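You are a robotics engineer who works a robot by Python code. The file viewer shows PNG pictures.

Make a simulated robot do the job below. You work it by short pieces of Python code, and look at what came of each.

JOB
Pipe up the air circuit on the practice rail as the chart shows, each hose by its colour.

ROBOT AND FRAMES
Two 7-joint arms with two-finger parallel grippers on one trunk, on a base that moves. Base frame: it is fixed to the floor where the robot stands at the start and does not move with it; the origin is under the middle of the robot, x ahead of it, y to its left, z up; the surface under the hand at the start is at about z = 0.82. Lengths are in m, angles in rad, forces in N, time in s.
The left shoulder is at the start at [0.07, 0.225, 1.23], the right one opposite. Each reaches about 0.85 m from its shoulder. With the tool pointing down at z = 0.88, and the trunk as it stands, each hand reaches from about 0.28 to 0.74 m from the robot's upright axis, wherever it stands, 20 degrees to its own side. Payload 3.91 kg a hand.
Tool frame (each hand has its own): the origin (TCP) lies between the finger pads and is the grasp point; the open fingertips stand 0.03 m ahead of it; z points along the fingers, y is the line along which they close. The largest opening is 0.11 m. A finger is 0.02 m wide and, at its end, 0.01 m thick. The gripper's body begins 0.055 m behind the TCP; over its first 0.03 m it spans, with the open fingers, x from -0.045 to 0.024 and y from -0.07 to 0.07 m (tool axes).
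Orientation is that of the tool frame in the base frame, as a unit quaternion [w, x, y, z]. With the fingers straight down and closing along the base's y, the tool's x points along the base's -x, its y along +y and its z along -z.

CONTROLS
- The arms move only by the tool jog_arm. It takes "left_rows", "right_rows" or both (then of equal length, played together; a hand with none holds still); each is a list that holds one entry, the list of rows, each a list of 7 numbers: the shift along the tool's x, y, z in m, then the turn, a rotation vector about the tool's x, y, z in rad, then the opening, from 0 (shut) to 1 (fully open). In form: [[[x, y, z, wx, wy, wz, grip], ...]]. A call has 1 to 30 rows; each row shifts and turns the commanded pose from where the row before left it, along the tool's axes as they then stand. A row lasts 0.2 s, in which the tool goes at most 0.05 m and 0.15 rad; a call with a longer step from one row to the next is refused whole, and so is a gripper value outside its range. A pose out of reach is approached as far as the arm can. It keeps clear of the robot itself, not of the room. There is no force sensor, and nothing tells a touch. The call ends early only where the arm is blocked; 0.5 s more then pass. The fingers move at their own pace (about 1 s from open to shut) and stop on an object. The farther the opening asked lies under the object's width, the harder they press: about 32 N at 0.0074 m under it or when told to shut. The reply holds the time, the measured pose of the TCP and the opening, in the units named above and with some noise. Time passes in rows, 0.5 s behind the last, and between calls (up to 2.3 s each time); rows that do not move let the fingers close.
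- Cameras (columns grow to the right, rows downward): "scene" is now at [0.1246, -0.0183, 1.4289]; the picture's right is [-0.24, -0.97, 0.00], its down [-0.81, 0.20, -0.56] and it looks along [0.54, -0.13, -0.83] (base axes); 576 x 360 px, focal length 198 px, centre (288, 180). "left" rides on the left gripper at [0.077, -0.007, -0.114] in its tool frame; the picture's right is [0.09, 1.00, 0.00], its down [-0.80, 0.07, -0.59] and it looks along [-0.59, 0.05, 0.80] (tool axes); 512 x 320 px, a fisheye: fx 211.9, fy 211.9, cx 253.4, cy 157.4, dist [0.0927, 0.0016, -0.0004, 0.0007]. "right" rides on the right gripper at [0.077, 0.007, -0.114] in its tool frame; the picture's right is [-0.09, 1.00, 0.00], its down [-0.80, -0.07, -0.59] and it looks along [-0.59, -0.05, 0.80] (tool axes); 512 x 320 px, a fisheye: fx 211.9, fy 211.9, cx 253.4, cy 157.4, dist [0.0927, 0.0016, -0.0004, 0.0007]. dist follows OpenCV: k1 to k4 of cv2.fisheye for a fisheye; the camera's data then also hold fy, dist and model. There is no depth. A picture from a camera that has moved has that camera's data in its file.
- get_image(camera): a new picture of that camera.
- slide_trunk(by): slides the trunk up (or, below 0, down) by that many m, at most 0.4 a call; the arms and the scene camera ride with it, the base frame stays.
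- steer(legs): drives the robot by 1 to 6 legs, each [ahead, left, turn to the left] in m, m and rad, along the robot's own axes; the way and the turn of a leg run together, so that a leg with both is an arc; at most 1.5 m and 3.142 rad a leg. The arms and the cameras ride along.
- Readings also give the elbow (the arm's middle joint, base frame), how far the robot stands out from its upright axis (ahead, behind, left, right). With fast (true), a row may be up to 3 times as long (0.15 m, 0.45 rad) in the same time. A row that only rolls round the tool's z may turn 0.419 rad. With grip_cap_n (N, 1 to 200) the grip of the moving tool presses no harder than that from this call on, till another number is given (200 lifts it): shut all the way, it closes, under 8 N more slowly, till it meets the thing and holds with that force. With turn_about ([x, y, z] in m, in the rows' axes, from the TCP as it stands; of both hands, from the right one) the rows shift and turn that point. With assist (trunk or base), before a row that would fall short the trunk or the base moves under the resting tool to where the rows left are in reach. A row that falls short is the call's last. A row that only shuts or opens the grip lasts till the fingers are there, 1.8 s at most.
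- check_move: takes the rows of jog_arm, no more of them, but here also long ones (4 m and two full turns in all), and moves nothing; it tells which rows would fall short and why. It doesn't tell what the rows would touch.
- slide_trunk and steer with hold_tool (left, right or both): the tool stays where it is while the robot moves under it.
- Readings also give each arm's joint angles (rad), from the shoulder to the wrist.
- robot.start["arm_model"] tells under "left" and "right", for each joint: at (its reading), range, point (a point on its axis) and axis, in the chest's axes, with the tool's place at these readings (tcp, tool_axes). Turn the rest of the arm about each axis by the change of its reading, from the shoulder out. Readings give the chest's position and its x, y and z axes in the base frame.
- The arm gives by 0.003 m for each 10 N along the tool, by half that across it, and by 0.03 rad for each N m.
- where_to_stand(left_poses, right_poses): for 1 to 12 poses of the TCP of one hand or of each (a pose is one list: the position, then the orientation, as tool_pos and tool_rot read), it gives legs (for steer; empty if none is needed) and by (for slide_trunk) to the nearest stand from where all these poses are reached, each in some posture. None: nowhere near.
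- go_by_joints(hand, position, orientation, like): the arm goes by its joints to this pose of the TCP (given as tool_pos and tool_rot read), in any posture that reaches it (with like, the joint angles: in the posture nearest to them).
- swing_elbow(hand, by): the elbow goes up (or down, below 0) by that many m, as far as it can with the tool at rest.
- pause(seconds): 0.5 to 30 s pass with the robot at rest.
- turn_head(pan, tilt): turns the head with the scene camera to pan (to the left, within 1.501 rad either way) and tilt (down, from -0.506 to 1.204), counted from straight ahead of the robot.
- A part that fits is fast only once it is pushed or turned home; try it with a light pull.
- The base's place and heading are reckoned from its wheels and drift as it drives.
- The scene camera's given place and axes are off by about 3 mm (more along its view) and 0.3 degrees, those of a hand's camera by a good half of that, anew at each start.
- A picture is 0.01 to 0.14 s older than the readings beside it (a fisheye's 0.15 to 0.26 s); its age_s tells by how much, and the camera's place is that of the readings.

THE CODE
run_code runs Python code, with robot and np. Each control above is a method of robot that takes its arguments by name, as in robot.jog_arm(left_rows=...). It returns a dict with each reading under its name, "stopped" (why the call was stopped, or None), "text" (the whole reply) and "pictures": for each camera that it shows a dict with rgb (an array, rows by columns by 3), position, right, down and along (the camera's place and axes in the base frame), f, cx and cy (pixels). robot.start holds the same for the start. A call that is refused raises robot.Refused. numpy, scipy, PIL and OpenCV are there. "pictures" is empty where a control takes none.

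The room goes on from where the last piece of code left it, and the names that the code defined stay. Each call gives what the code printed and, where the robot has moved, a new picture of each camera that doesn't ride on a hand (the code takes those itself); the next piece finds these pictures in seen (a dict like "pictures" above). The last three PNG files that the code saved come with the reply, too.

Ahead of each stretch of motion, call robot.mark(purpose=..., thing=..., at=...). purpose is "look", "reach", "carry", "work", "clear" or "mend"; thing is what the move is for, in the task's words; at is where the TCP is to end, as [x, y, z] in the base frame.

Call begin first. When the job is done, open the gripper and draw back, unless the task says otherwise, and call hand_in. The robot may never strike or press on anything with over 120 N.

Request:
begin()

```text
The code runs in /workdir/runs/start0.
time_s: 0.0
left_tool_pos: [0.5041, 0.1272, 1.1642]
left_tool_rot: [0.0, 0.0, 1.0, 0.001]
left_finger_gap: 0.11
left_joint angles: [2.353, 0.398, -2.058, 1.557, -1.461, 0.705, 2.588]
left_elbow: [0.2788, 0.325, 1.4232]
right_tool_pos: [0.4282, -0.3387, 1.1837]
right_tool_rot: [-0.001, 0.0, 1.0, 0.0]
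right_finger_gap: 0.1101
right_joint angles: [-0.195, 2.428, 0.391, 1.855, -1.353, 0.817, 2.215]
right_elbow: [0.1319, -0.4193, 1.4562]
trunk travel left (down, up): [-0.725, 0.215]
robot x, y, heading: [0.0023, 0.0021, 0.002]
stands out: [0.555, 0.265, 0.401, 0.497]
chest position: [0.0045, -0.0008, 1.2294]
chest axes: [[1.0, 0.0, -0.0038], [0.0, 1.0, 0.0009], [0.0038, -0.0009, 1.0]]
head pan, tilt: [-0.243, 0.974]
at 0 s; pictures: scene
```

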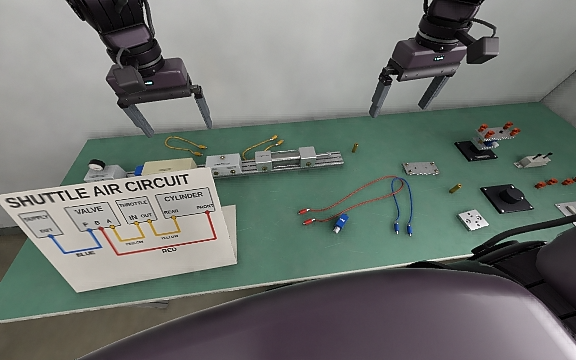

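```python
import numpy as np, cv2
from PIL import Image
print(robot.start.keys())
print(robot.start['text'])
print(robot.start['arm_model'])
def save(p,name,s=3,crop=None):
    im=p['rgb']
    if crop: im=im[crop[1]:crop[3],crop[0]:crop[2]]
    im=cv2.resize(im,None,fx=s,fy=s,interpolation=cv2.INTER_CUBIC)
    Image.fromarray(im).save(name)
P={}
for c in ['scene','left','right']:
    r=robot.get_image(camera=c)
    P[c]=r['pictures'][c]
    print({k:v for k,v in P[c].items() if k!='rgb'})
    save(P[c],c+'.png',3)
```

```text
dict_keys(['stopped', 'text', 'time_s', 'left_tool_pos', 'left_tool_rot', 'left_finger_gap', 'left_joint angles', 'left_elbow', 'right_tool_pos', 'right_tool_rot', 'right_finger_gap', 'right_joint angles', 'right_elbow', 'trunk travel left (down, up)', 'robot x, y, heading', 'stands out', 'chest position', 'chest axes', 'head pan, tilt', 'pictures', 'arm_model'])
time_s: 0.0
left_tool_pos: [0.5041, 0.1272, 1.1642]
left_tool_rot: [0.0, 0.0, 1.0, 0.001]
left_finger_gap: 0.11
left_joint angles: [2.353, 0.398, -2.058, 1.557, -1.461, 0.705, 2.588]
left_elbow: [0.2788, 0.325, 1.4232]
right_tool_pos: [0.4282, -0.3387, 1.1837]
right_tool_rot: [-0.001, 0.0, 1.0, 0.0]
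right_finger_gap: 0.1101
right_joint angles: [-0.195, 2.428, 0.391, 1.855, -1.353, 0.817, 2.215]
right_elbow: [0.1319, -0.4193, 1.4562]
trunk travel left (down, up): [-0.725, 0.215]
robot x, y, heading: [0.0023, 0.0021, 0.002]
stands out: [0.555, 0.265, 0.401, 0.497]
chest position: [0.0045, -0.0008, 1.2294]
chest axes: [[1.0, 0.0, -0.0038], [0.0, 1.0, 0.0009], [0.0038, -0.0009, 1.0]]
head pan, tilt: [-0.243, 0.974]
{'left': {'at': [2.35201, 0.39881, -2.05774, 1.55614, -1.46136, 0.70441, 2.5892], 'range': [[-1.15192, 2.96706], [-0.40143, 2.56563], [-2.56563, 2.56563], [0.03491, 2.51327], [-1.46608, 1.46608], [-2.00713, 2.00713], [-3.00197, 3.00197]], 'point': [[0.0653, 0.1561, 0.0003], [0.0653, 0.2261, 0.0002], [0.124, 0.2611, 0.0588], [0.2724, 0.3264, 0.1938], [0.4514, 0.1039, 0.1845], [0.4931, 0.1294, 0.1277], [0.4936, 0.1294, 0.0727]], 'axis': [[0.0, -1.0, 0.0009], [-0.7068, 0.0006, 0.7074], [-0.6519, -0.3888, -0.651], [0.4962, 0.4305, -0.754], [-0.6435, -0.4006, -0.6522], [-0.5252, 0.851, -0.0046], [-0.0077, 0.0006, 1.0]], 'slides': [False, False, False, False, False, False, False], 'tcp': [0.4946, 0.1293, -0.0623], 'tool_axes': [[-1.0, -0.0005, -0.0077], [-0.0005, 1.0, -0.0006], [0.0077, -0.0006, -1.0]]}, 'right': {'at': [-0.1953, 2.42775, 0.39078, 1.85598, -1.35246, 0.81629, 2.21552], 'range': [[-1.15192, 2.96706], [-0.40143, 2.56563], [-2.56563, 2.56563], [0.03491, 2.51327], [-1.46608, 1.46608], [-2.00713, 2.00713], [-3.00197, 3.00197]], 'point': [[0.0653, -0.1539, 0.0006], [0.0653, -0.2239, 0.0006], [0.0783, -0.2828, 0.0675], [0.1276, -0.4144, 0.2248], [0.3854, -0.2941, 0.1986], [0.4186, -0.3379, 0.1475], [0.419, -0.3379, 0.0925]], 'axis': [[0.0, -1.0, 0.0009], [-0.9817, 0.0002, 0.1904], [0.1439, -0.6541, 0.7426], [-0.2587, 0.6994, 0.6662], [0.4068, -0.5467, 0.7319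], [0.7992, 0.601, 0.0046], [0.0066, -0.001, -1.0]], 'slides': [False, False, False, False, False, False, False], 'tcp': [0.4199, -0.3381, -0.0425], 'tool_axes': [[-1.0, -0.0001, -0.0066], [-0.0001, 1.0, -0.001], [0.0066, -0.001, -1.0]]}}
{'position': array([ 0.1246, -0.0183,  1.4289]), 'right': array([-2.401e-01, -9.708e-01,  1.000e-04]), 'down': array([-0.805 ,  0.1991, -0.5588]), 'along': array([ 0.5425, -0.1342, -0.8293]), 'f': 198.1, 'cx': 288.0, 'cy': 180.0, 'age_s': 0.018}
{'position': array([0.4267, 0.1206, 1.2786]), 'right': array([-8.850e-02,  9.961e-01,  5.000e-04]), 'down': array([0.8014, 0.0709, 0.5939]), 'along': array([ 0.5916,  0.053 , -0.8045]), 'f': 211.9, 'cx': 253.4, 'cy': 157.4, 'fy': 211.9, 'dist': array([ 0.0927,  0.0016, -0.0004,  0.0007]), 'model': 'fisheye', 'age_s': 0.211}
{'position': array([ 0.3518, -0.3336,  1.298 ]), 'right': array([8.810e-02, 9.961e-01, 6.000e-04]), 'down': array([ 0.8018, -0.0712,  0.5933]), 'along': array([ 0.5911, -0.0518, -0.8049]), 'f': 211.9, 'cx': 253.4, 'cy': 157.4, 'fy': 211.9, 'dist': array([ 0.0927,  0.0016, -0.0004,  0.0007]), 'model': 'fisheye', 'age_s': 0.189}
at 0 s; pictures: scene.png, left.png, right.png
```

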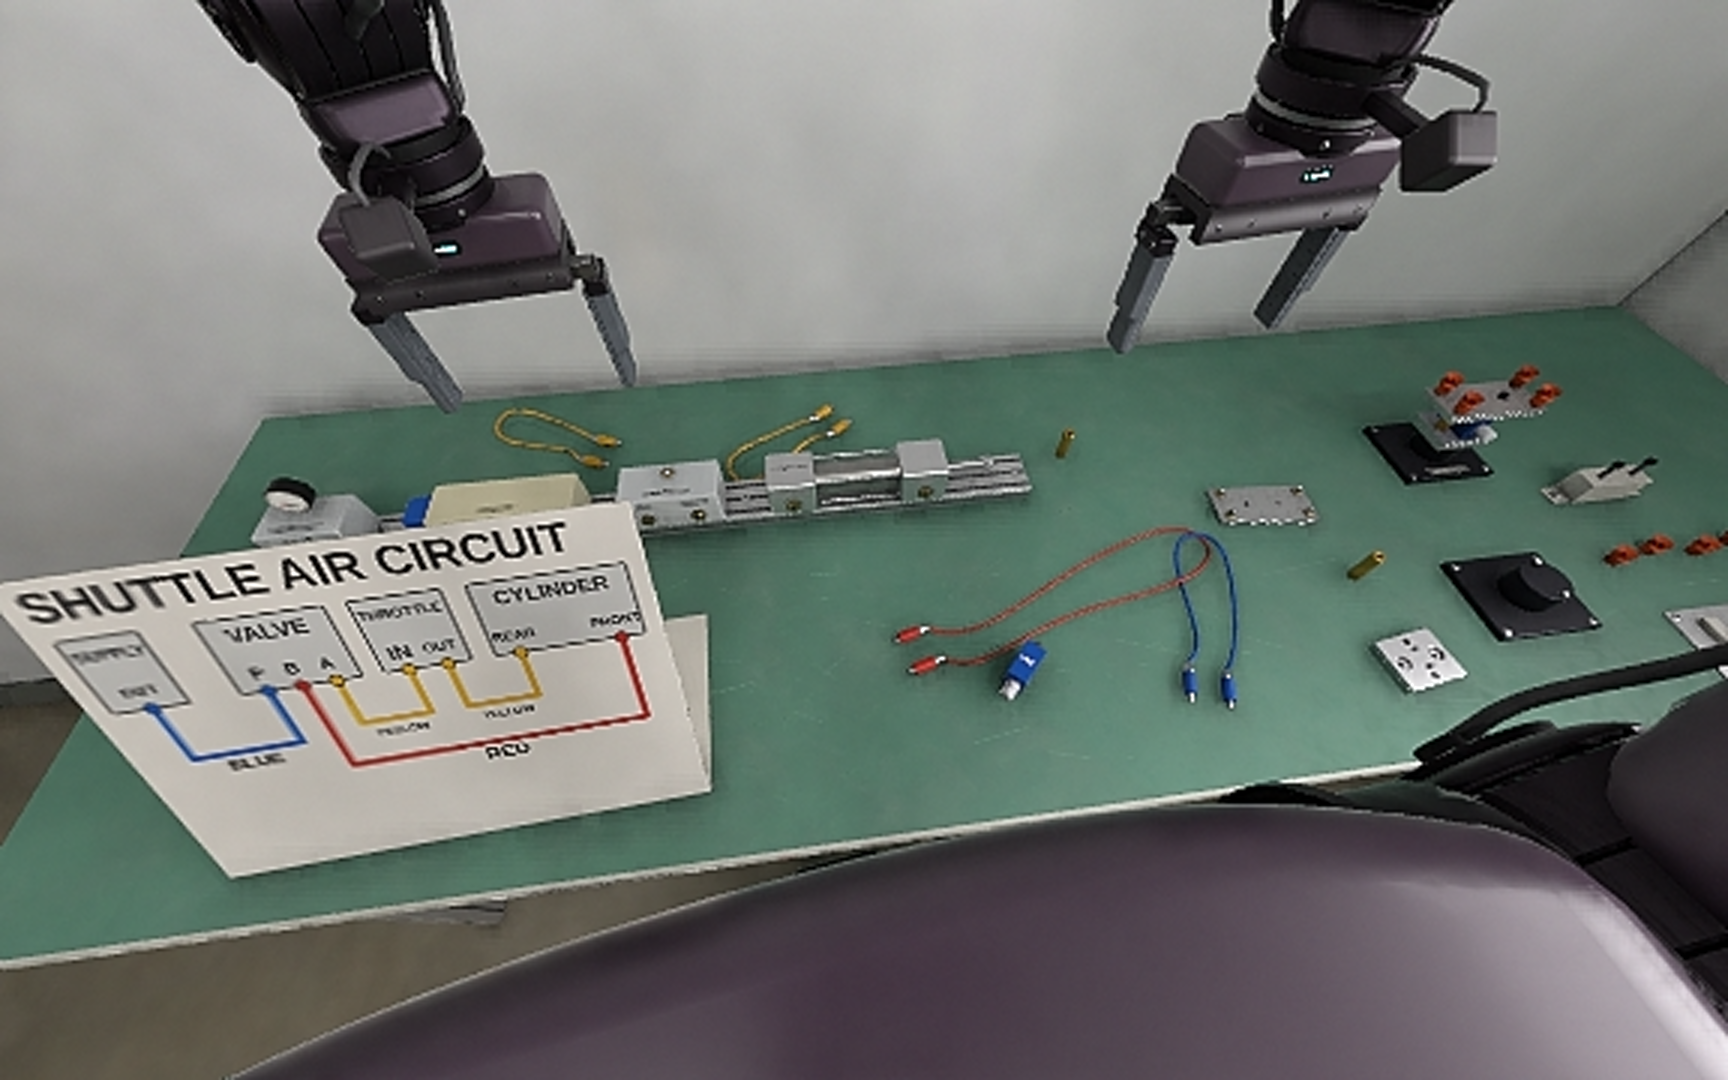

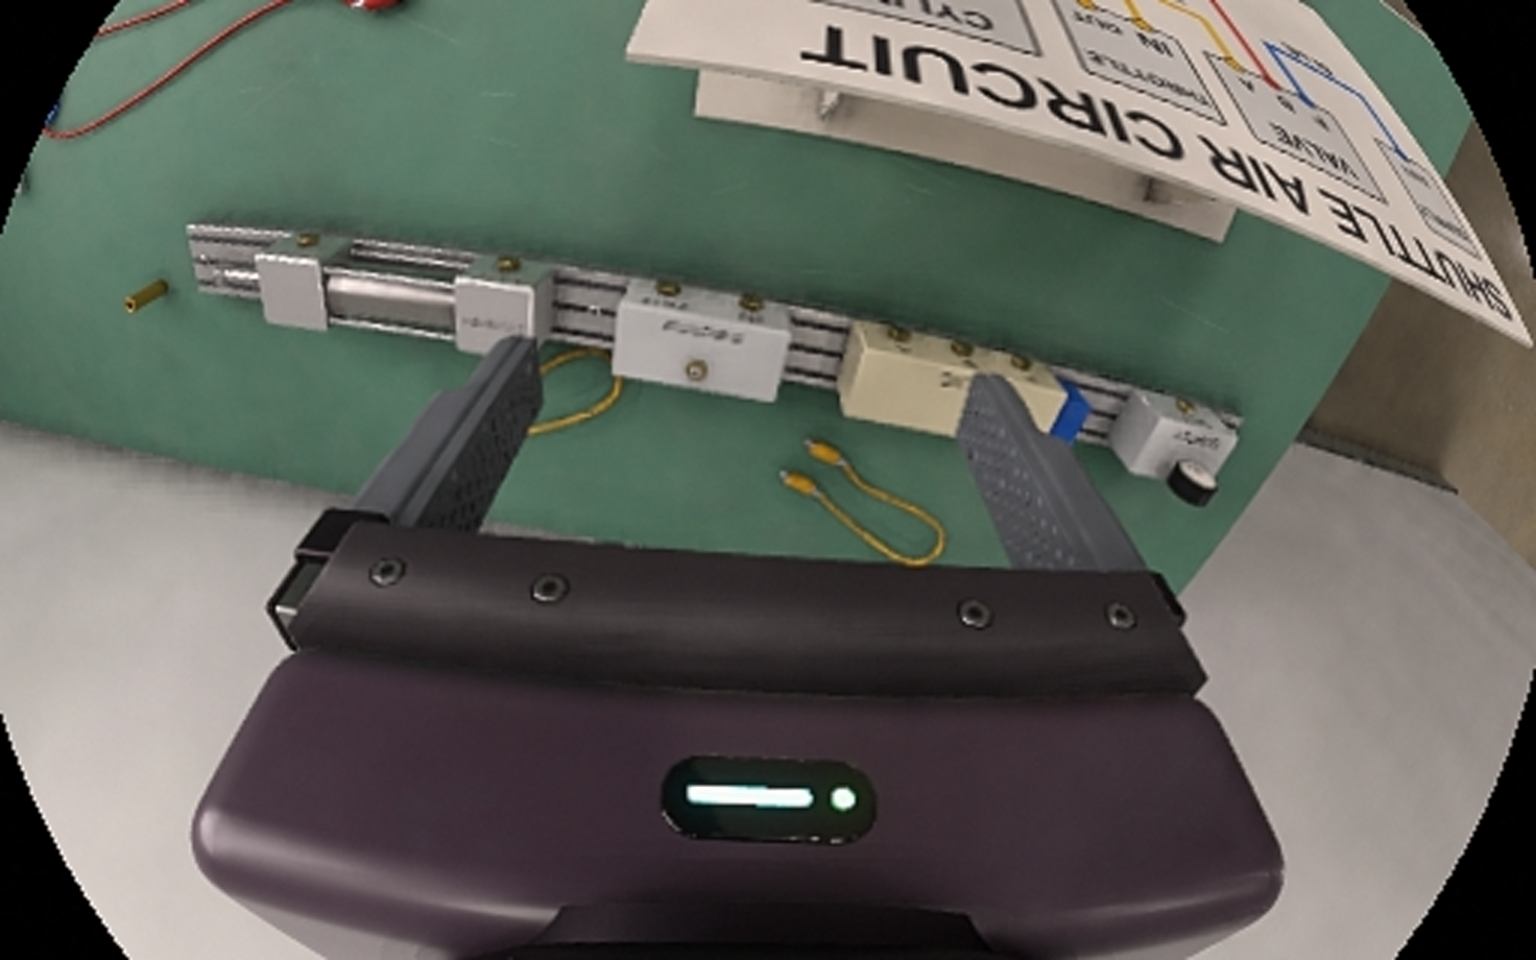

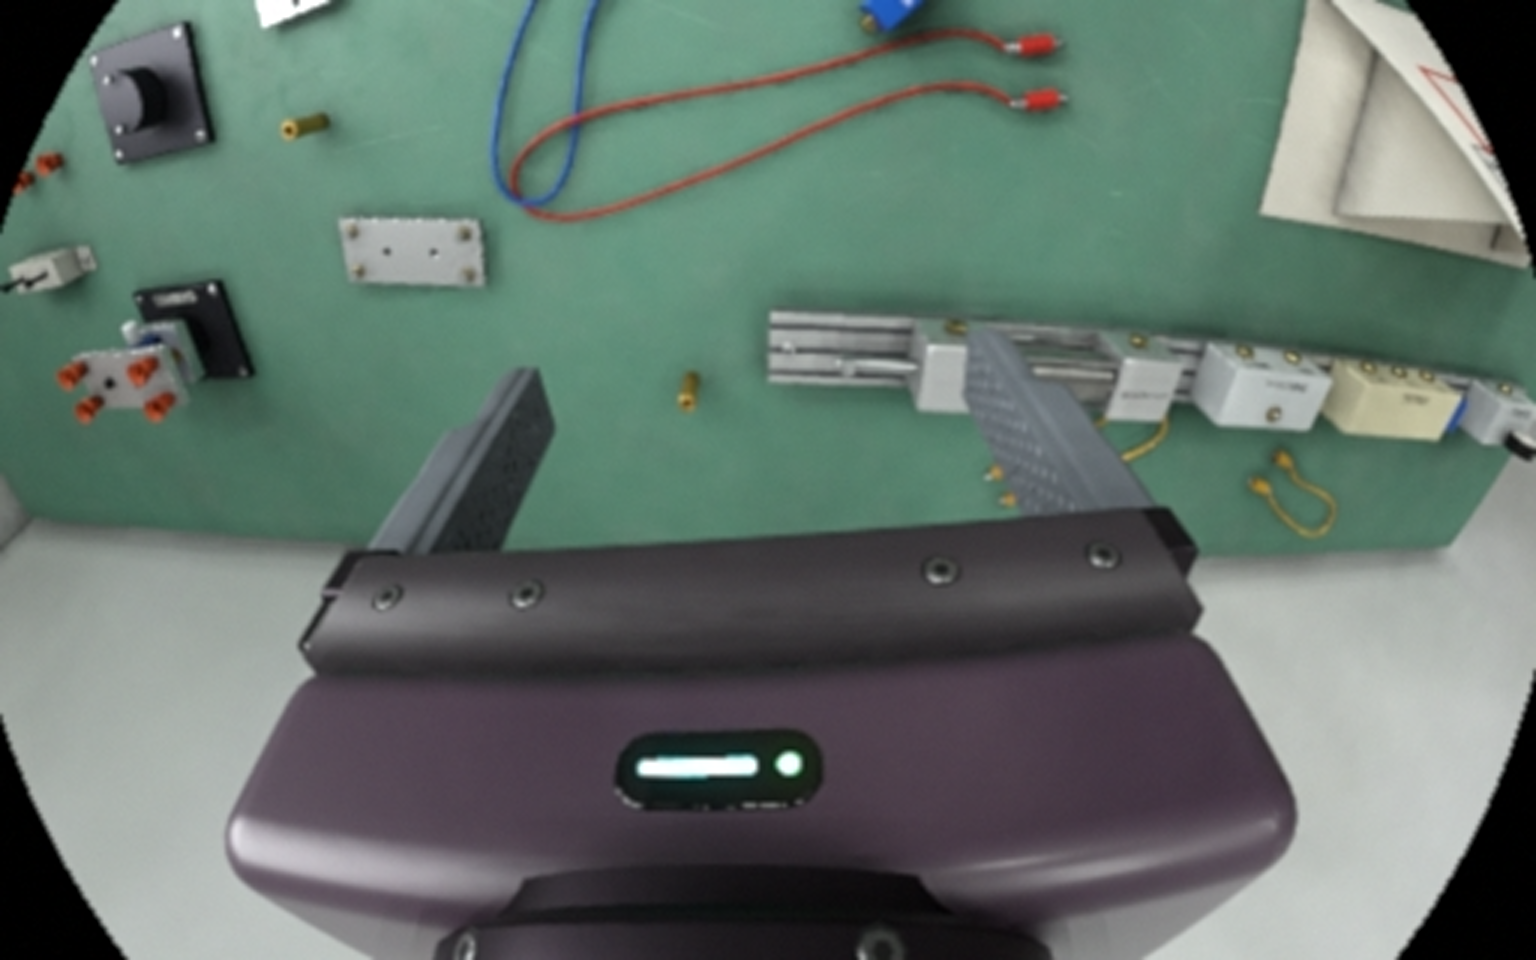

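```python
def grab(c,n=6):
    ims=[];p=None
    for i in range(n):
        p=robot.get_image(camera=c)['pictures'][c]; ims.append(p['rgb'].astype(np.float32))
    p=dict(p); p['rgb']=np.clip(np.mean(ims,0)+.5,0,255).astype(np.uint8); p['n_distinct']=np.std(ims,0).mean()
    return p
for c in ['scene','left','right']:
    P[c]=grab(c,8); print(P[c]['n_distinct'])
P0=dict(P)
def zoom(p,name,crop,s=8,grid=10):
    x0,y0,x1,y1=crop
    im=p['rgb'][y0:y1,x0:x1]
    im=cv2.resize(im,None,fx=s,fy=s,interpolation=cv2.INTER_LANCZOS4).copy()
    if grid:
        for x in range((x0+grid-1)//grid*grid,x1,grid):
            X=int((x-x0+.5)*s); cv2.line(im,(X,0),(X,8),(255,255,0),1); cv2.putText(im,str(x),(X-12,20),0,.4,(255,255,0),1)
        for y in range((y0+grid-1)//grid*grid,y1,grid):
            Y=int((y-y0+.5)*s); cv2.line(im,(0,Y),(8,Y),(255,255,0),1); cv2.putText(im,str(y),(10,Y+4),0,.4,(255,255,0),1)
    Image.fromarray(im).save(name)
zoom(P['scene'],'a.png',(0,160,240,300),7)
zoom(P['scene'],'b.png',(150,120,420,250),6)
zoom(P['left'],'c.png',(200,70,430,200),7)
```

```text
0.6890388
3.4770074
2.9606297
at 0 s; pictures: a.png, b.png, c.png
```

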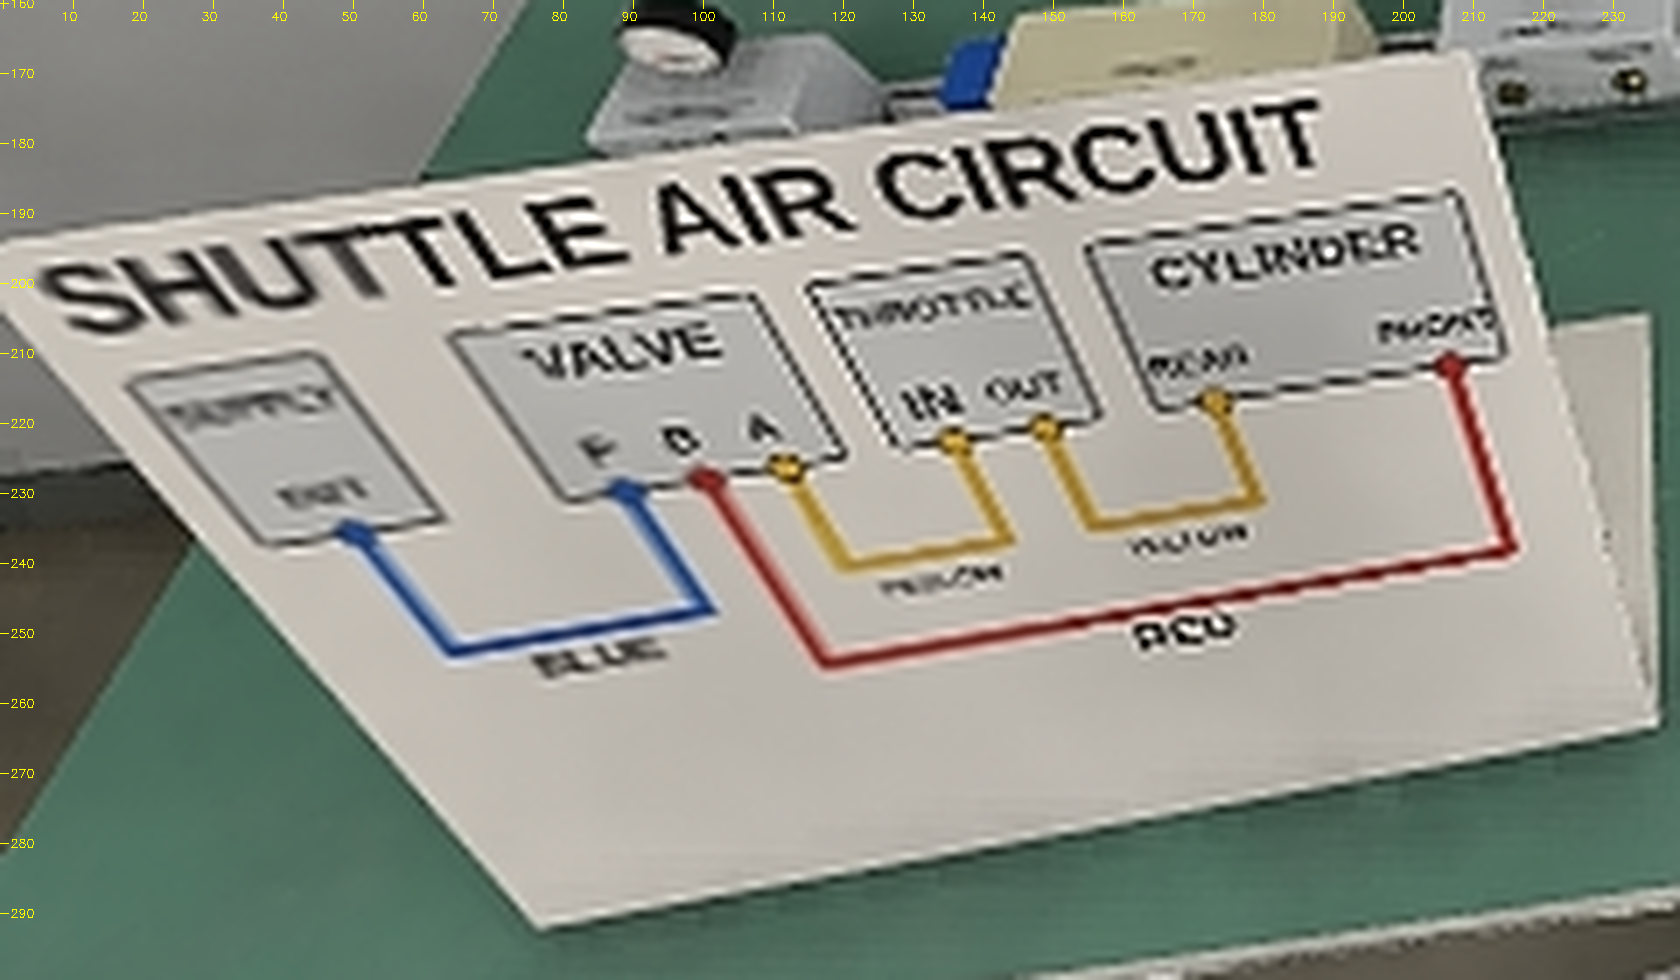

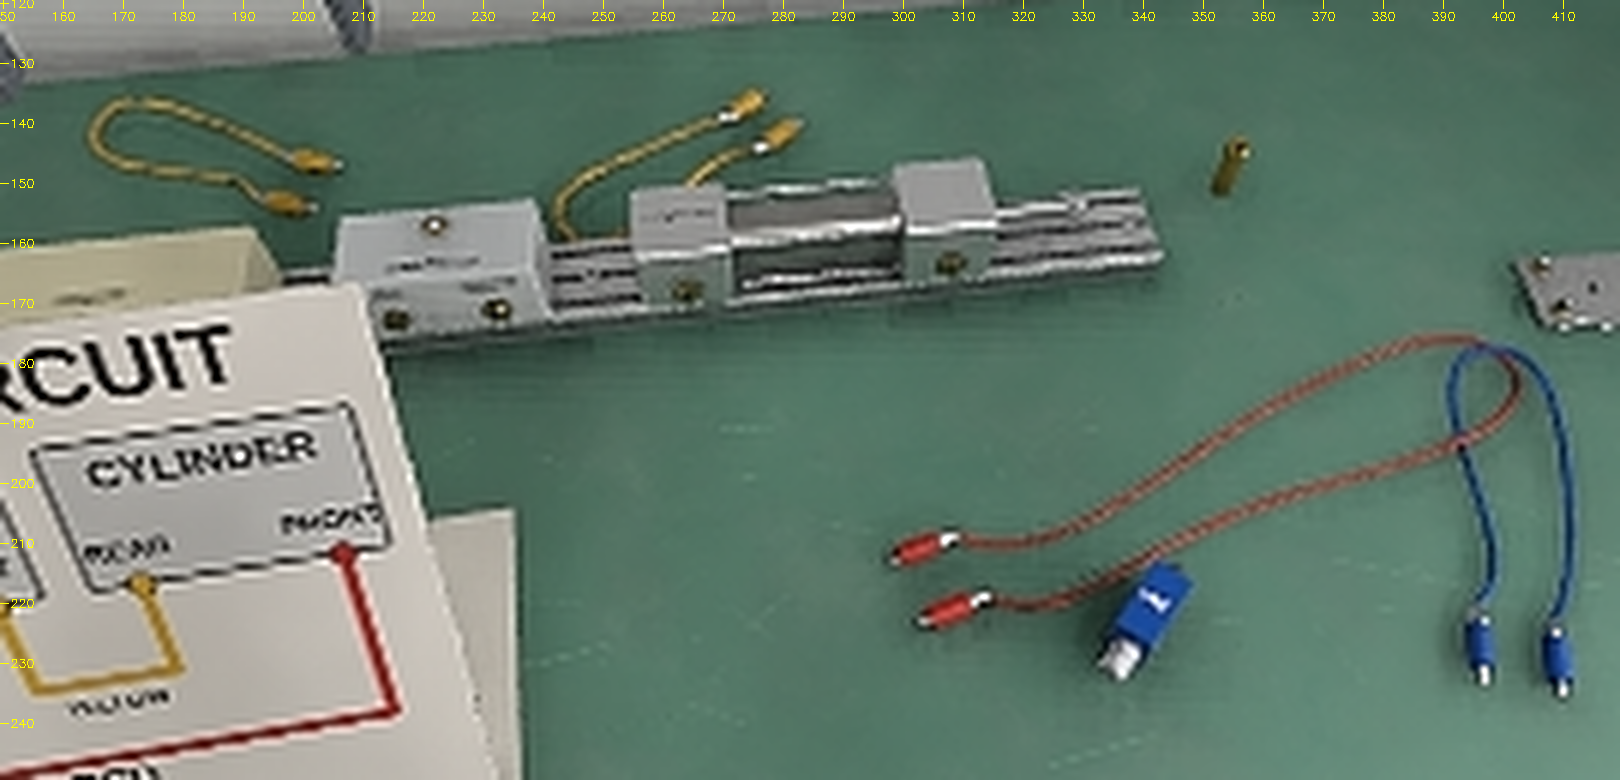

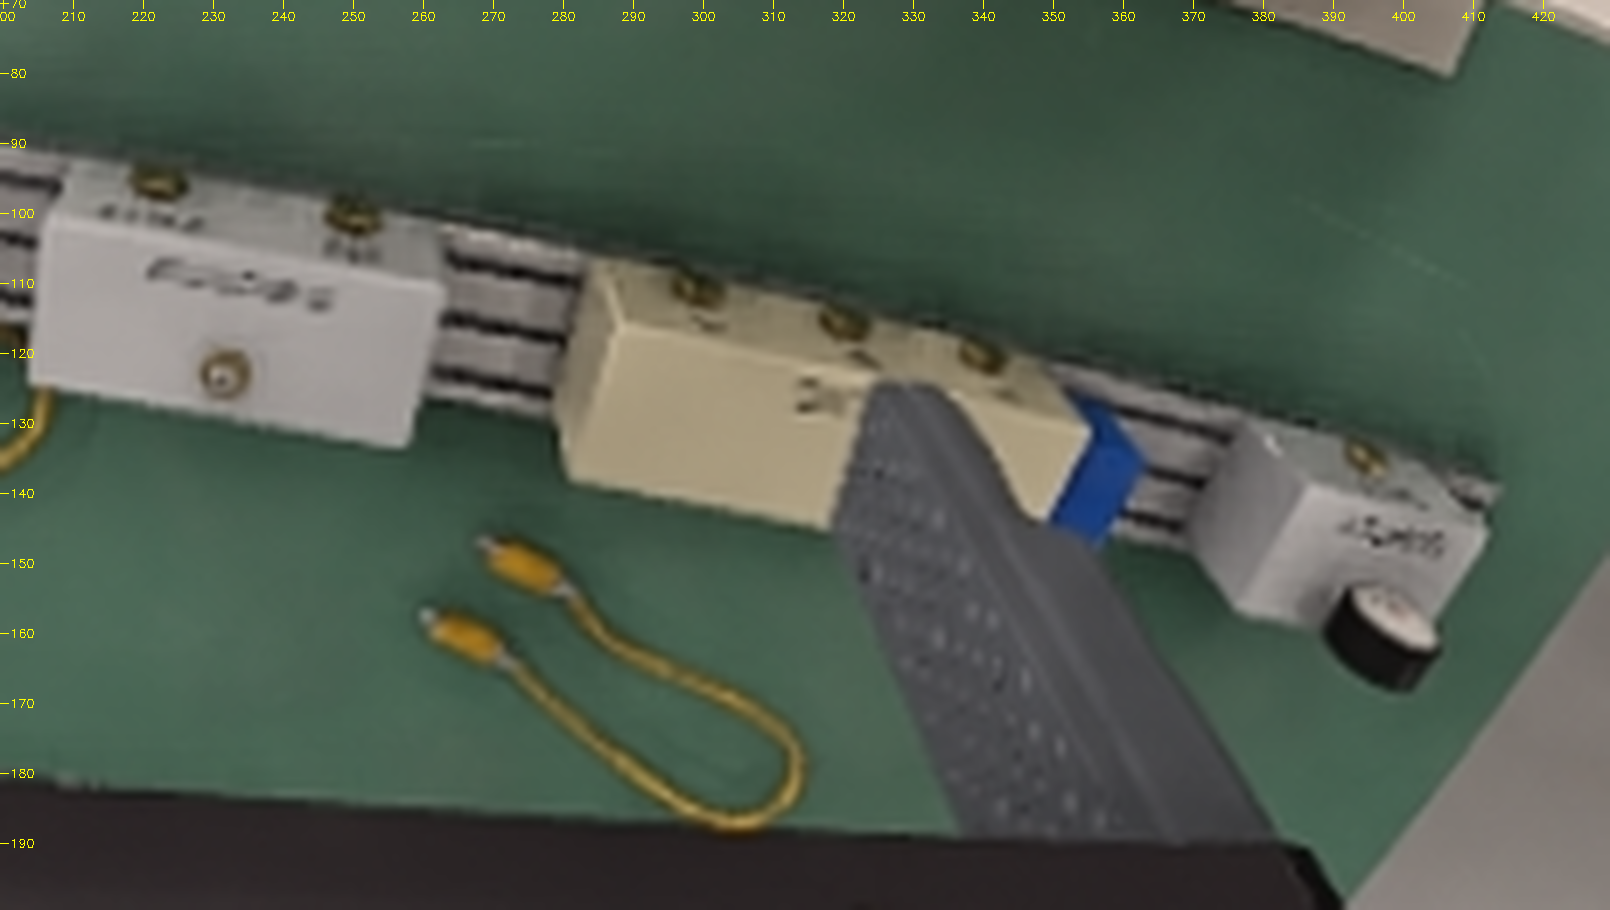

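```python
from scipy.spatial.transform import Rotation as Rot
from scipy.optimize import least_squares
np.set_printoptions(precision=4,suppress=True,linewidth=160)
def camR(p):
    M=np.array([p['right'],p['down'],p['along']]).T
    U,_,V=np.linalg.svd(M); return U@V
def ray(p,u,v):
    if p.get('model')=='fisheye':
        x=(u-p['cx'])/p['f']; y=(v-p['cy'])/p['fy']; td=np.hypot(x,y); k=p['dist']; t=td
        for i in range(20):
            t-= (t*(1+k[0]*t**2+k[1]*t**4+k[2]*t**6+k[3]*t**8)-td)/(1+3*k[0]*t**2+5*k[1]*t**4+7*k[2]*t**6+9*k[3]*t**8)
        d=np.array([np.sin(t)*x/max(td,1e-9),np.sin(t)*y/max(td,1e-9),np.cos(t)])
    else:
        d=np.array([(u+.5-p['cx'])/p['f'],(v+.5-p['cy'])/p['f'],1.]); d/=np.linalg.norm(d)
    return camR(p)@d
def proj(p,X):
    X=np.asarray(X,float); c=(X-p['position'])@camR(p)
    if p.get('model')=='fisheye':
        r=np.hypot(c[...,0],c[...,1]); t=np.arctan2(r,c[...,2]); k=p['dist']
        td=t*(1+k[0]*t**2+k[1]*t**4+k[2]*t**6+k[3]*t**8); s=td/np.maximum(r,1e-12)
        return np.stack([p['cx']+p['f']*s*c[...,0],p['cy']+p['fy']*s*c[...,1]],-1)
    return np.stack([p['cx']-.5+p['f']*c[...,0]/c[...,2],p['cy']-.5+p['f']*c[...,1]/c[...,2]],-1)
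def onz(p,u,v,z):
    d=ray(p,u,v); return p['position']+d*(z-p['position'][2])/d[2]
def tri(obs):
    A=np.zeros((3,3));b=np.zeros(3)
    for p,u,v in obs:
        d=ray(p,u,v); M=np.eye(3)-np.outer(d,d); A+=M; b+=M@p['position']
    X=np.linalg.solve(A,b)
    X=least_squares(lambda X:np.concatenate([proj(p,X)-[u,v] for p,u,v in obs]),X).x
    return X,np.array([proj(p,X)-[u,v] for p,u,v in obs]).round(1).tolist()
zoom(P['left'],'a.png',(30,50,230,160),8)
zoom(P['right'],'b.png',(290,90,512,190),8)
zoom(P['right'],'c.png',(150,0,380,90),7)
```

```text
at 0 s; pictures: a.png, b.png, c.png
```

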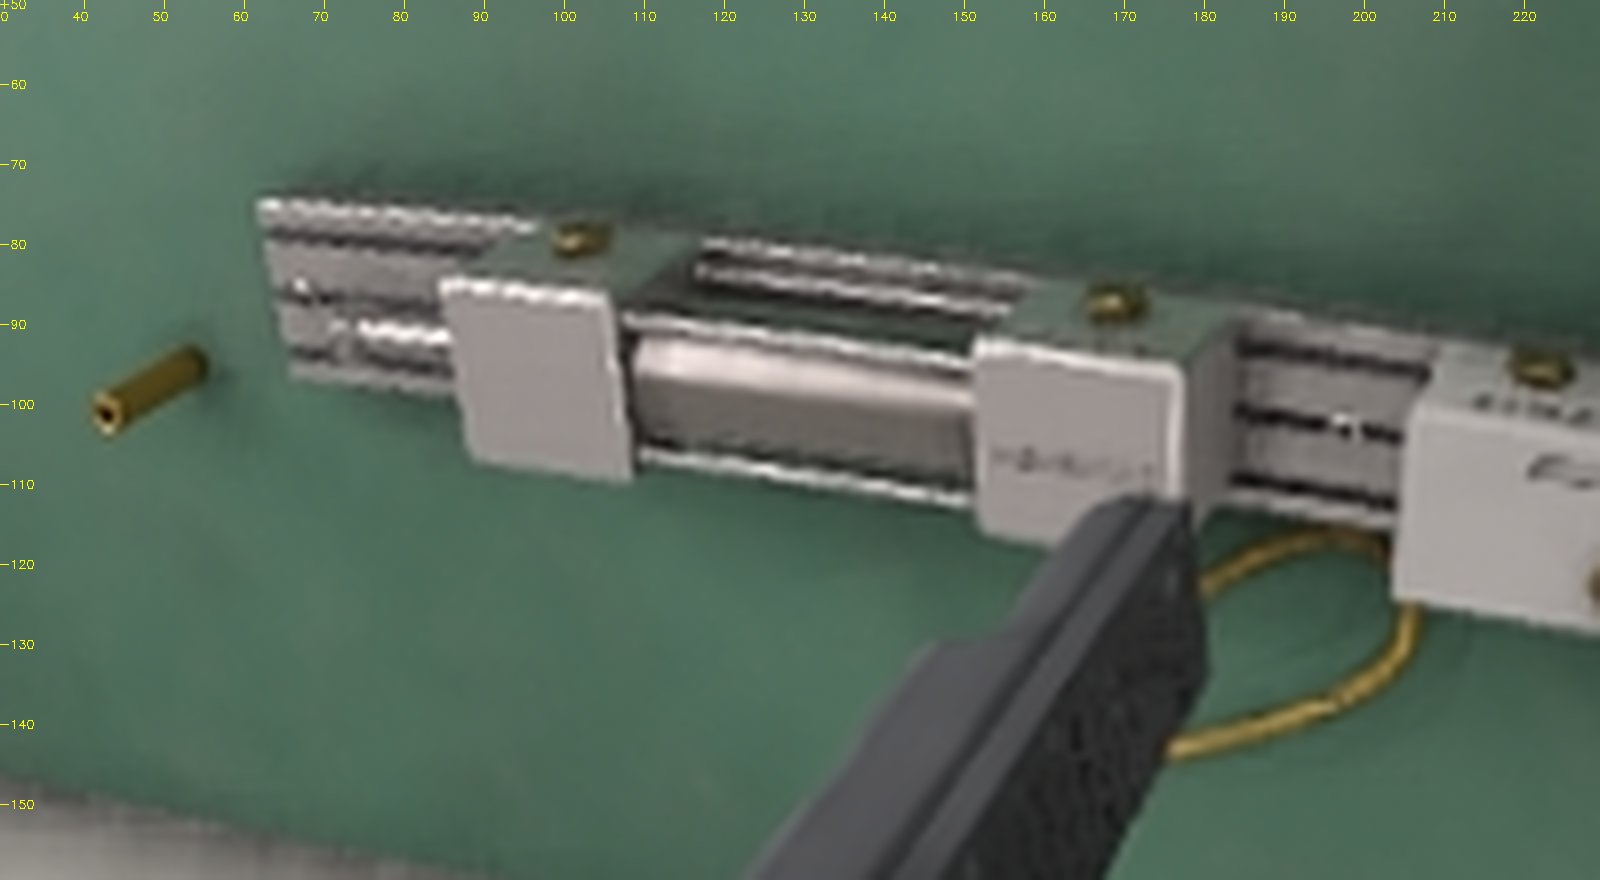

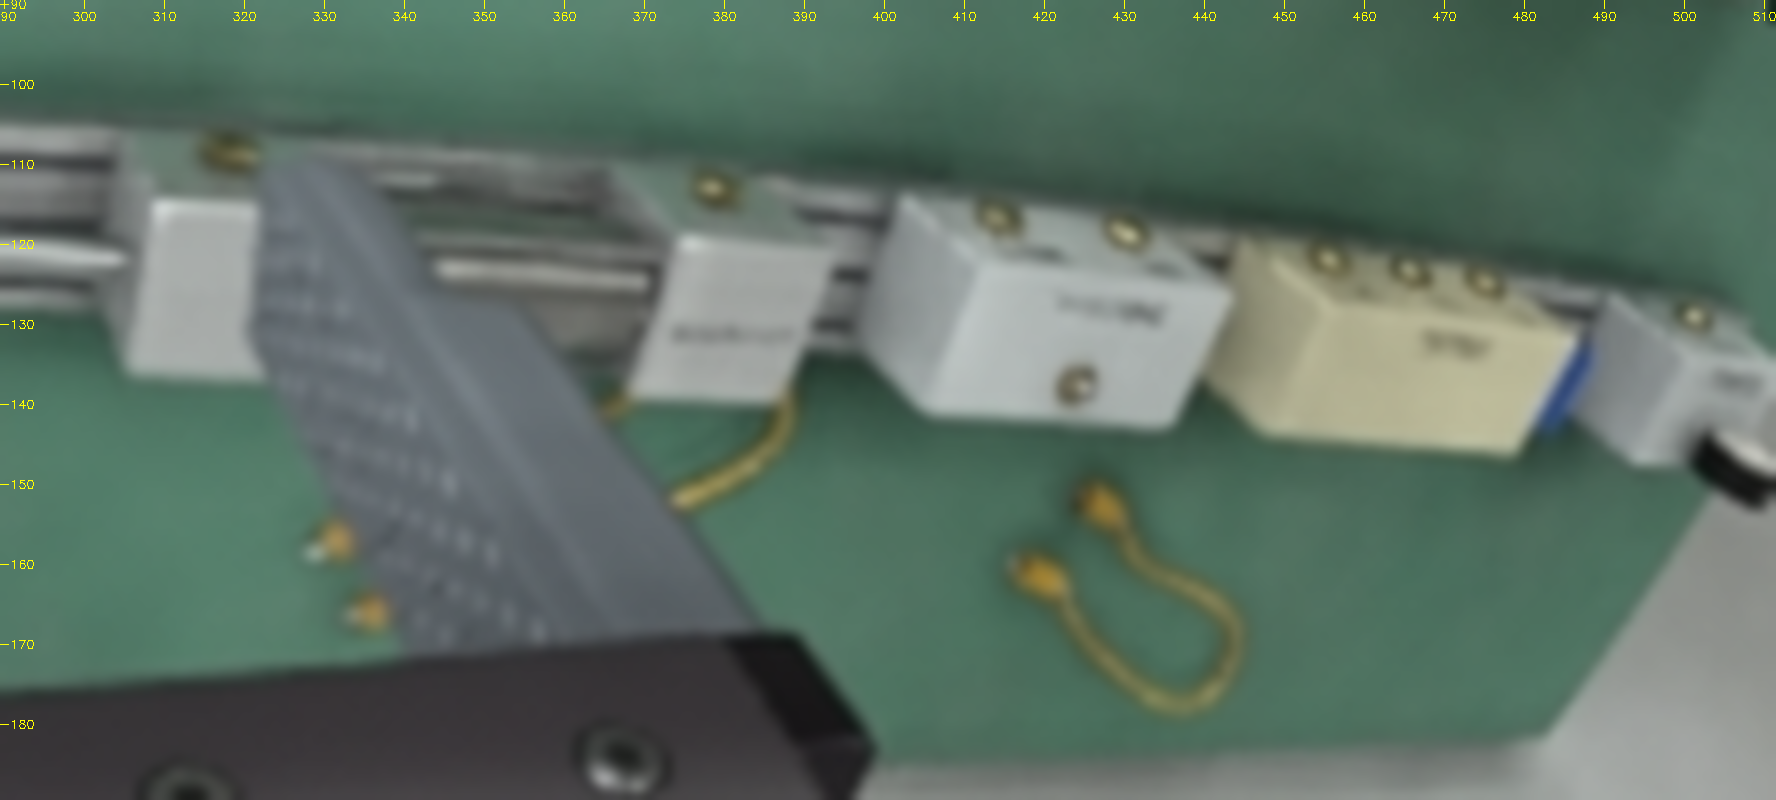

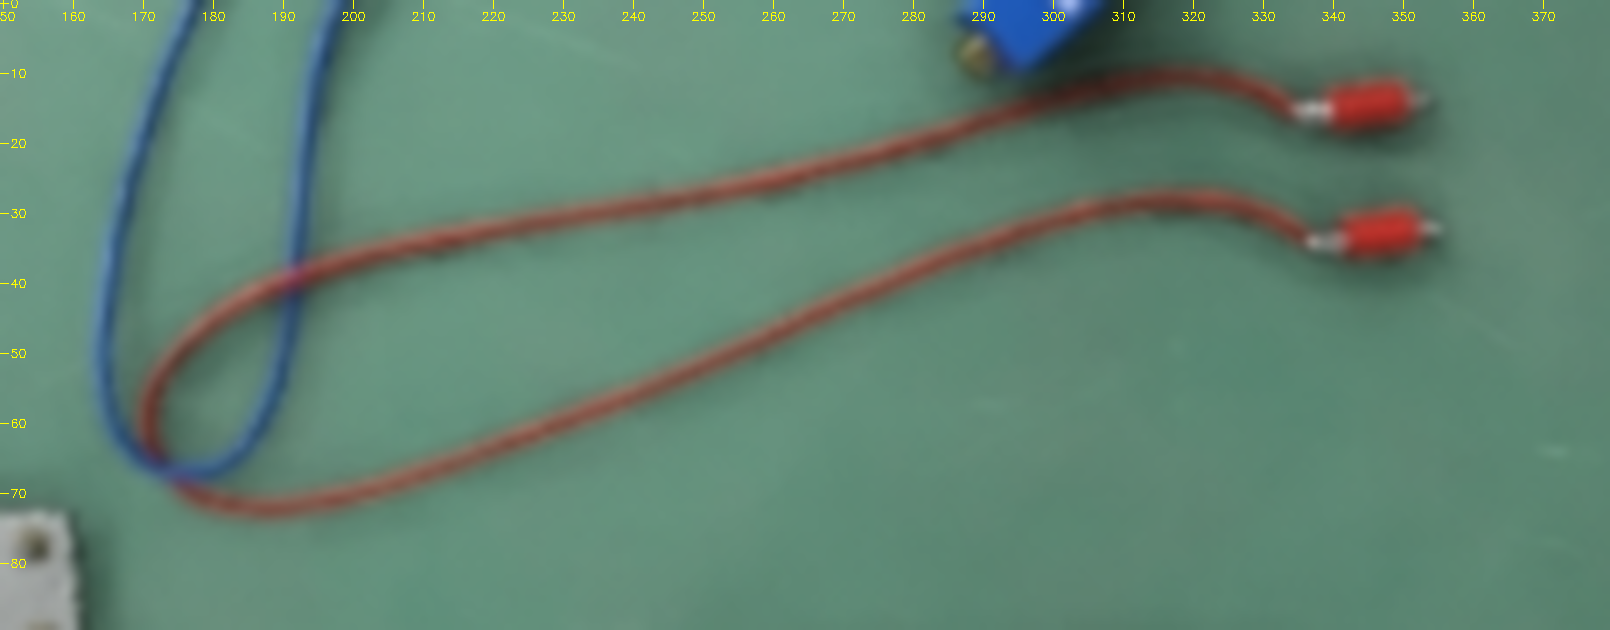

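```python
S,L,R=P0['scene'],P0['left'],P0['right']
def zp(x,y,crop,s): return (crop[0]+x/s-.5,crop[1]+y/s-.5)
Sb=lambda x,y:(S,)+zp(x,y,(150,120),6)
Sa=lambda x,y:(S,)+zp(x,y,(0,160),7)
Lc=lambda x,y:(L,)+zp(x,y,(200,70),7)
La=lambda x,y:(L,)+zp(x,y,(30,50),8)
Rb=lambda x,y:(R,)+zp(x,y,(290,90),8)
Rc=lambda x,y:(R,)+zp(x,y,(150,0),7)
F=lambda p,x,y:(p,)+zp(x,y,(0,0),3)
feat={
'FRONT':[Sb(951,264),La(582,239),Rb(232,153)],
'REAR':[Sb(686,292),La(1116,302),Rb(715,187)],
'TOUT':[Sb(497,310),Lc(159,183),Rb(997,217)],
'TIN':[Sb(396,320),Lc(353,216),Rb(1126,232)],
'V1':[Lc(699,289),Rb(1329,259)],
'V2':[Lc(844,322),Rb(1411,271)],
'V3':[Lc(981,355),Rb(1486,281)],
'SUP':[Lc(1366,457),Rb(1694,315)],
'screw':[Sb(434,225),Lc(225,375),Rb(1078,386)],
'y1a':[Sb(287,204),Lc(524,567),Rb(1101,503)],
'y1b':[Sb(313,161),Lc(467,637),Rb(1039,576)],
'r_a':[Sb(920,550),Rc(1383,232)],
'r_b':[Sb(950,610),Rc(1370,103)],
'brass':[Sb(1238,147),La(108,413),F(R,688,402)],
'chartTR':[Sa(1474,50),F(L,626,57)],
'chartTL':[Sa(-25,250),F(L,1532,347)],
'chartbase':[Sa(1648,314),F(L,696,113),F(R,1260,213)],
'thr_tl':[Sb(337,218),Lc(408,446),Rb(1172,428)],
'thr_tr':[Sb(534,200),Lc(30,382),Rb(925,413)],
'thr_fr':[Sb(540,263),Lc(52,212),Rb(978,262)],
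'rail_fr':[Sb(1163,256),La(258,200),F(R,770,312)],
}
for k,o in feat.items(): print(k,*tri(o))
for k,o in {'b1':Sb(1480,640),'b2':Sb(1557,655),'b1t':Sb(1485,684),'b2t':Sb(1564,696),'y2a':Sb(781,134),'y2b':Sb(748,104),'y2at':Sb(802,123),'y2bt':Sb(770,93),'y1at':Sb(317,208),'y1bt':Sb(342,165),'rat':Sb(891,560),'rbt':Sb(918,623),'bluething':Sb(1140,640)}.items(): print(k,onz(*o,0.826))
for k,o in {'chartBL':Sa(540,928),'chartBR':Sa(1658,725),'baseFarL':F(L,1223,241),'tabFL':F(S,263,420),'tabFR':F(S,1618,306),'tabN1':F(S,0,960),'tabN2':F(S,1400,765)}.items(): print(k,onz(*o,0.82))
```

```text
FRONT [ 0.5506 -0.2025  0.8588] [[0.3, -0.6], [0.3, -0.4], [-0.0, 0.1]]
REAR [ 0.5697 -0.0433  0.8558] [[0.9, -0.5], [0.5, -0.4], [0.2, 0.3]]
TOUT [0.5836 0.0702 0.8544] [[0.7, -0.2], [0.4, -0.3], [0.1, 0.4]]
TIN [0.5896 0.1289 0.8552] [[0.8, -0.2], [0.4, -0.2], [0.1, 0.3]]
V1 [0.603  0.2374 0.8544] [[0.1, -0.3], [-0.1, 0.4]]
V2 [0.6084 0.2865 0.8551] [[0.1, -0.3], [-0.1, 0.4]]
V3 [0.6141 0.3365 0.8548] [[0.1, -0.4], [-0.1, 0.5]]
SUP [0.6347 0.5059 0.8522] [[0.1, -0.3], [-0.1, 0.5]]
screw [0.6278 0.095  0.8906] [[0.7, -0.5], [0.5, -0.4], [0.1, 0.3]]
y1a [0.7328 0.2045 0.823 ] [[0.7, -0.3], [0.6, -0.5], [0.0, 0.5]]
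y1b [0.7683 0.1872 0.8228] [[0.7, -0.1], [0.5, -0.2], [0.1, 0.3]]
r_a [ 0.3875 -0.135   0.8214] [[-0.3, -0.4], [-0.2, -0.3]]
r_b [ 0.3489 -0.1411  0.8214] [[-0.2, -0.2], [-0.1, -0.1]]
brass [ 0.5977 -0.4137  0.8616] [[0.3, -0.7], [0.4, -0.7], [0.0, 0.3]]
chartTR [0.4295 0.0825 1.0794] [[0.7, -0.6], [0.3, -0.2]]
chartTL [0.4583 0.505  1.0821] [[-0.9, -1.1], [-1.0, -0.9]]
chartbase [0.4688 0.0807 0.8168] [[0.6, -0.2], [0.3, 0.0], [0.1, -0.1]]
thr_tl [0.6496 0.1511 0.8871] [[0.9, -0.3], [0.5, -0.2], [0.1, 0.2]]
thr_tr [0.6363 0.0362 0.8876] [[0.6, -0.5], [0.4, -0.3], [0.1, 0.2]]
thr_fr [0.5844 0.0419 0.8834] [[-0.2, 0.9], [-0.3, 0.1], [0.1, 0.5]]
rail_fr [ 0.5386 -0.3431  0.8365] [[0.5, -0.1], [0.2, -0.6], [0.1, 0.5]]
b1 [ 0.2633 -0.4072  0.826 ]
b2 [ 0.2463 -0.442   0.826 ]
b1t [ 0.2415 -0.397   0.826 ]
b2t [ 0.2261 -0.433   0.826 ]
y2a [ 0.7125 -0.1298  0.826 ]
y2b [ 0.7471 -0.1133  0.826 ]
y2at [ 0.7194 -0.1465  0.826 ]
y2bt [ 0.7543 -0.131   0.826 ]
y1at [0.7202 0.1867 0.826 ]
y1bt [0.7562 0.1697 0.826 ]
rat [ 0.3821 -0.1177  0.826 ]
rbt [ 0.3436 -0.1219  0.826 ]
bluething [ 0.3064 -0.233   0.826 ]
chartBL [0.3054 0.5191 0.82  ]
chartBR [0.276  0.0963 0.82  ]
baseFarL [0.4978 0.502  0.82  ]
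tabFL [0.9301 0.6677 0.82  ]
tabFR [ 0.6792 -1.4619  0.82  ]
tabN1 [0.285  0.6868 0.82  ]
tabN2 [ 0.137  -0.5649  0.82  ]
at 0 s; pictures: none, as the robot has not moved
```

```python
ZT=0.817
def ortho(p,xr,yr,z,res=0.001):
    xs=np.arange(xr[1],xr[0],-res); ys=np.arange(yr[1],yr[0],-res)
    X=np.stack(list(np.meshgrid(xs,ys,indexing='ij'))+[np.full((len(xs),len(ys)),z)],-1)
    uv=proj(p,X).astype(np.float32)
    im=cv2.remap(p['rgb'],uv[...,0],uv[...,1],cv2.INTER_CUBIC)
    st=0.1 if res>=0.0005 else 0.02
    for x in np.arange(np.ceil(xr[0]/st)*st,xr[1],st):
        r=int((xr[1]-x)/res); cv2.line(im,(0,r),(12,r),(255,255,0)); cv2.putText(im,'%.2f'%x,(14,r+4),0,.45,(255,255,0))
    for y in np.arange(np.ceil(yr[0]/st)*st,yr[1],st):
        c=int((yr[1]-y)/res); cv2.line(im,(c,0),(c,12),(255,255,0)); cv2.putText(im,'%.2f'%y,(c-16,26),0,.45,(255,255,0))
    return im
Image.fromarray(ortho(S,(0.05,0.95),(-0.9,0.75),0.821)).save('a.png')
Image.fromarray(ortho(R,(0.2,0.6),(-0.7,0.0),0.821,0.0005)).save('b.png')
zoom(S,'c.png',(60,270,300,340),6)
for z in [0,0.1,0.3,0.7]: print(z,onz(S,165,303,z),onz(S,135,306,z))
AM=robot.start['arm_model']
def fk(h,q,chest=None):
    m=AM[h]; Rr=np.eye(3); t=np.zeros(3); pts=[]; axs=[]
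    for i in range(7):
        p=np.array(m['point'][i]); a=np.array(m['axis'][i]); a/=np.linalg.norm(a)
        pts.append(Rr@p+t); axs.append(Rr@a)
        Ri=Rot.from_rotvec(a*(q[i]-m['at'][i])).as_matrix()
        t=t+Rr@(p-Ri@p); Rr=Rr@Ri
    tcp=Rr@np.array(m['tcp'])+t; T=Rr@np.array(m['tool_axes']).T
    pts=np.array(pts+[tcp]); axs=np.array(axs)
    if chest is not None:
        cp,cR=chest; pts=pts@cR.T+cp; T=cR@T; axs=axs@cR.T
    return pts,T,axs
def chest_of(r): return np.array(r['chest position']),np.array(r['chest axes']).T
for h in ['left','right']:
    pts,T,_=fk(h,robot.start[h+'_joint angles'],chest_of(robot.start)); print(pts,robot.start[h+'_tool_pos'])
```

```text
0 [0.354  0.6978 0.    ] [0.3815 0.8734 0.    ]
0.1 [0.3379 0.6476 0.1   ] [0.3635 0.811  0.1   ]
0.3 [0.3058 0.5474 0.3   ] [0.3275 0.6862 0.3   ]
0.7 [0.2416 0.347  0.7   ] [0.2556 0.4365 0.7   ]
[[0.0698 0.1553 1.2296]
 [0.0698 0.2253 1.2296]
 [0.1287 0.2602 1.288 ]
 [0.2775 0.3252 1.4227]
 [0.4562 0.1025 1.4124]
 [0.4978 0.1281 1.3555]
 [0.4981 0.1282 1.3005]
 [0.4986 0.1283 1.1655]] [0.5041, 0.1272, 1.1642]
[[ 0.0698 -0.1547  1.2296]
 [ 0.0698 -0.2247  1.2296]
 [ 0.083  -0.2836  1.2964]
 [ 0.1329 -0.4153  1.4534]
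 [ 0.3907 -0.2951  1.4266]
 [ 0.4237 -0.3389  1.3754]
 [ 0.4239 -0.3389  1.3204]
 [ 0.4243 -0.3389  1.1854]] [0.4282, -0.3387, 1.1837]
at 0 s; pictures: a.png, b.png, c.png
```

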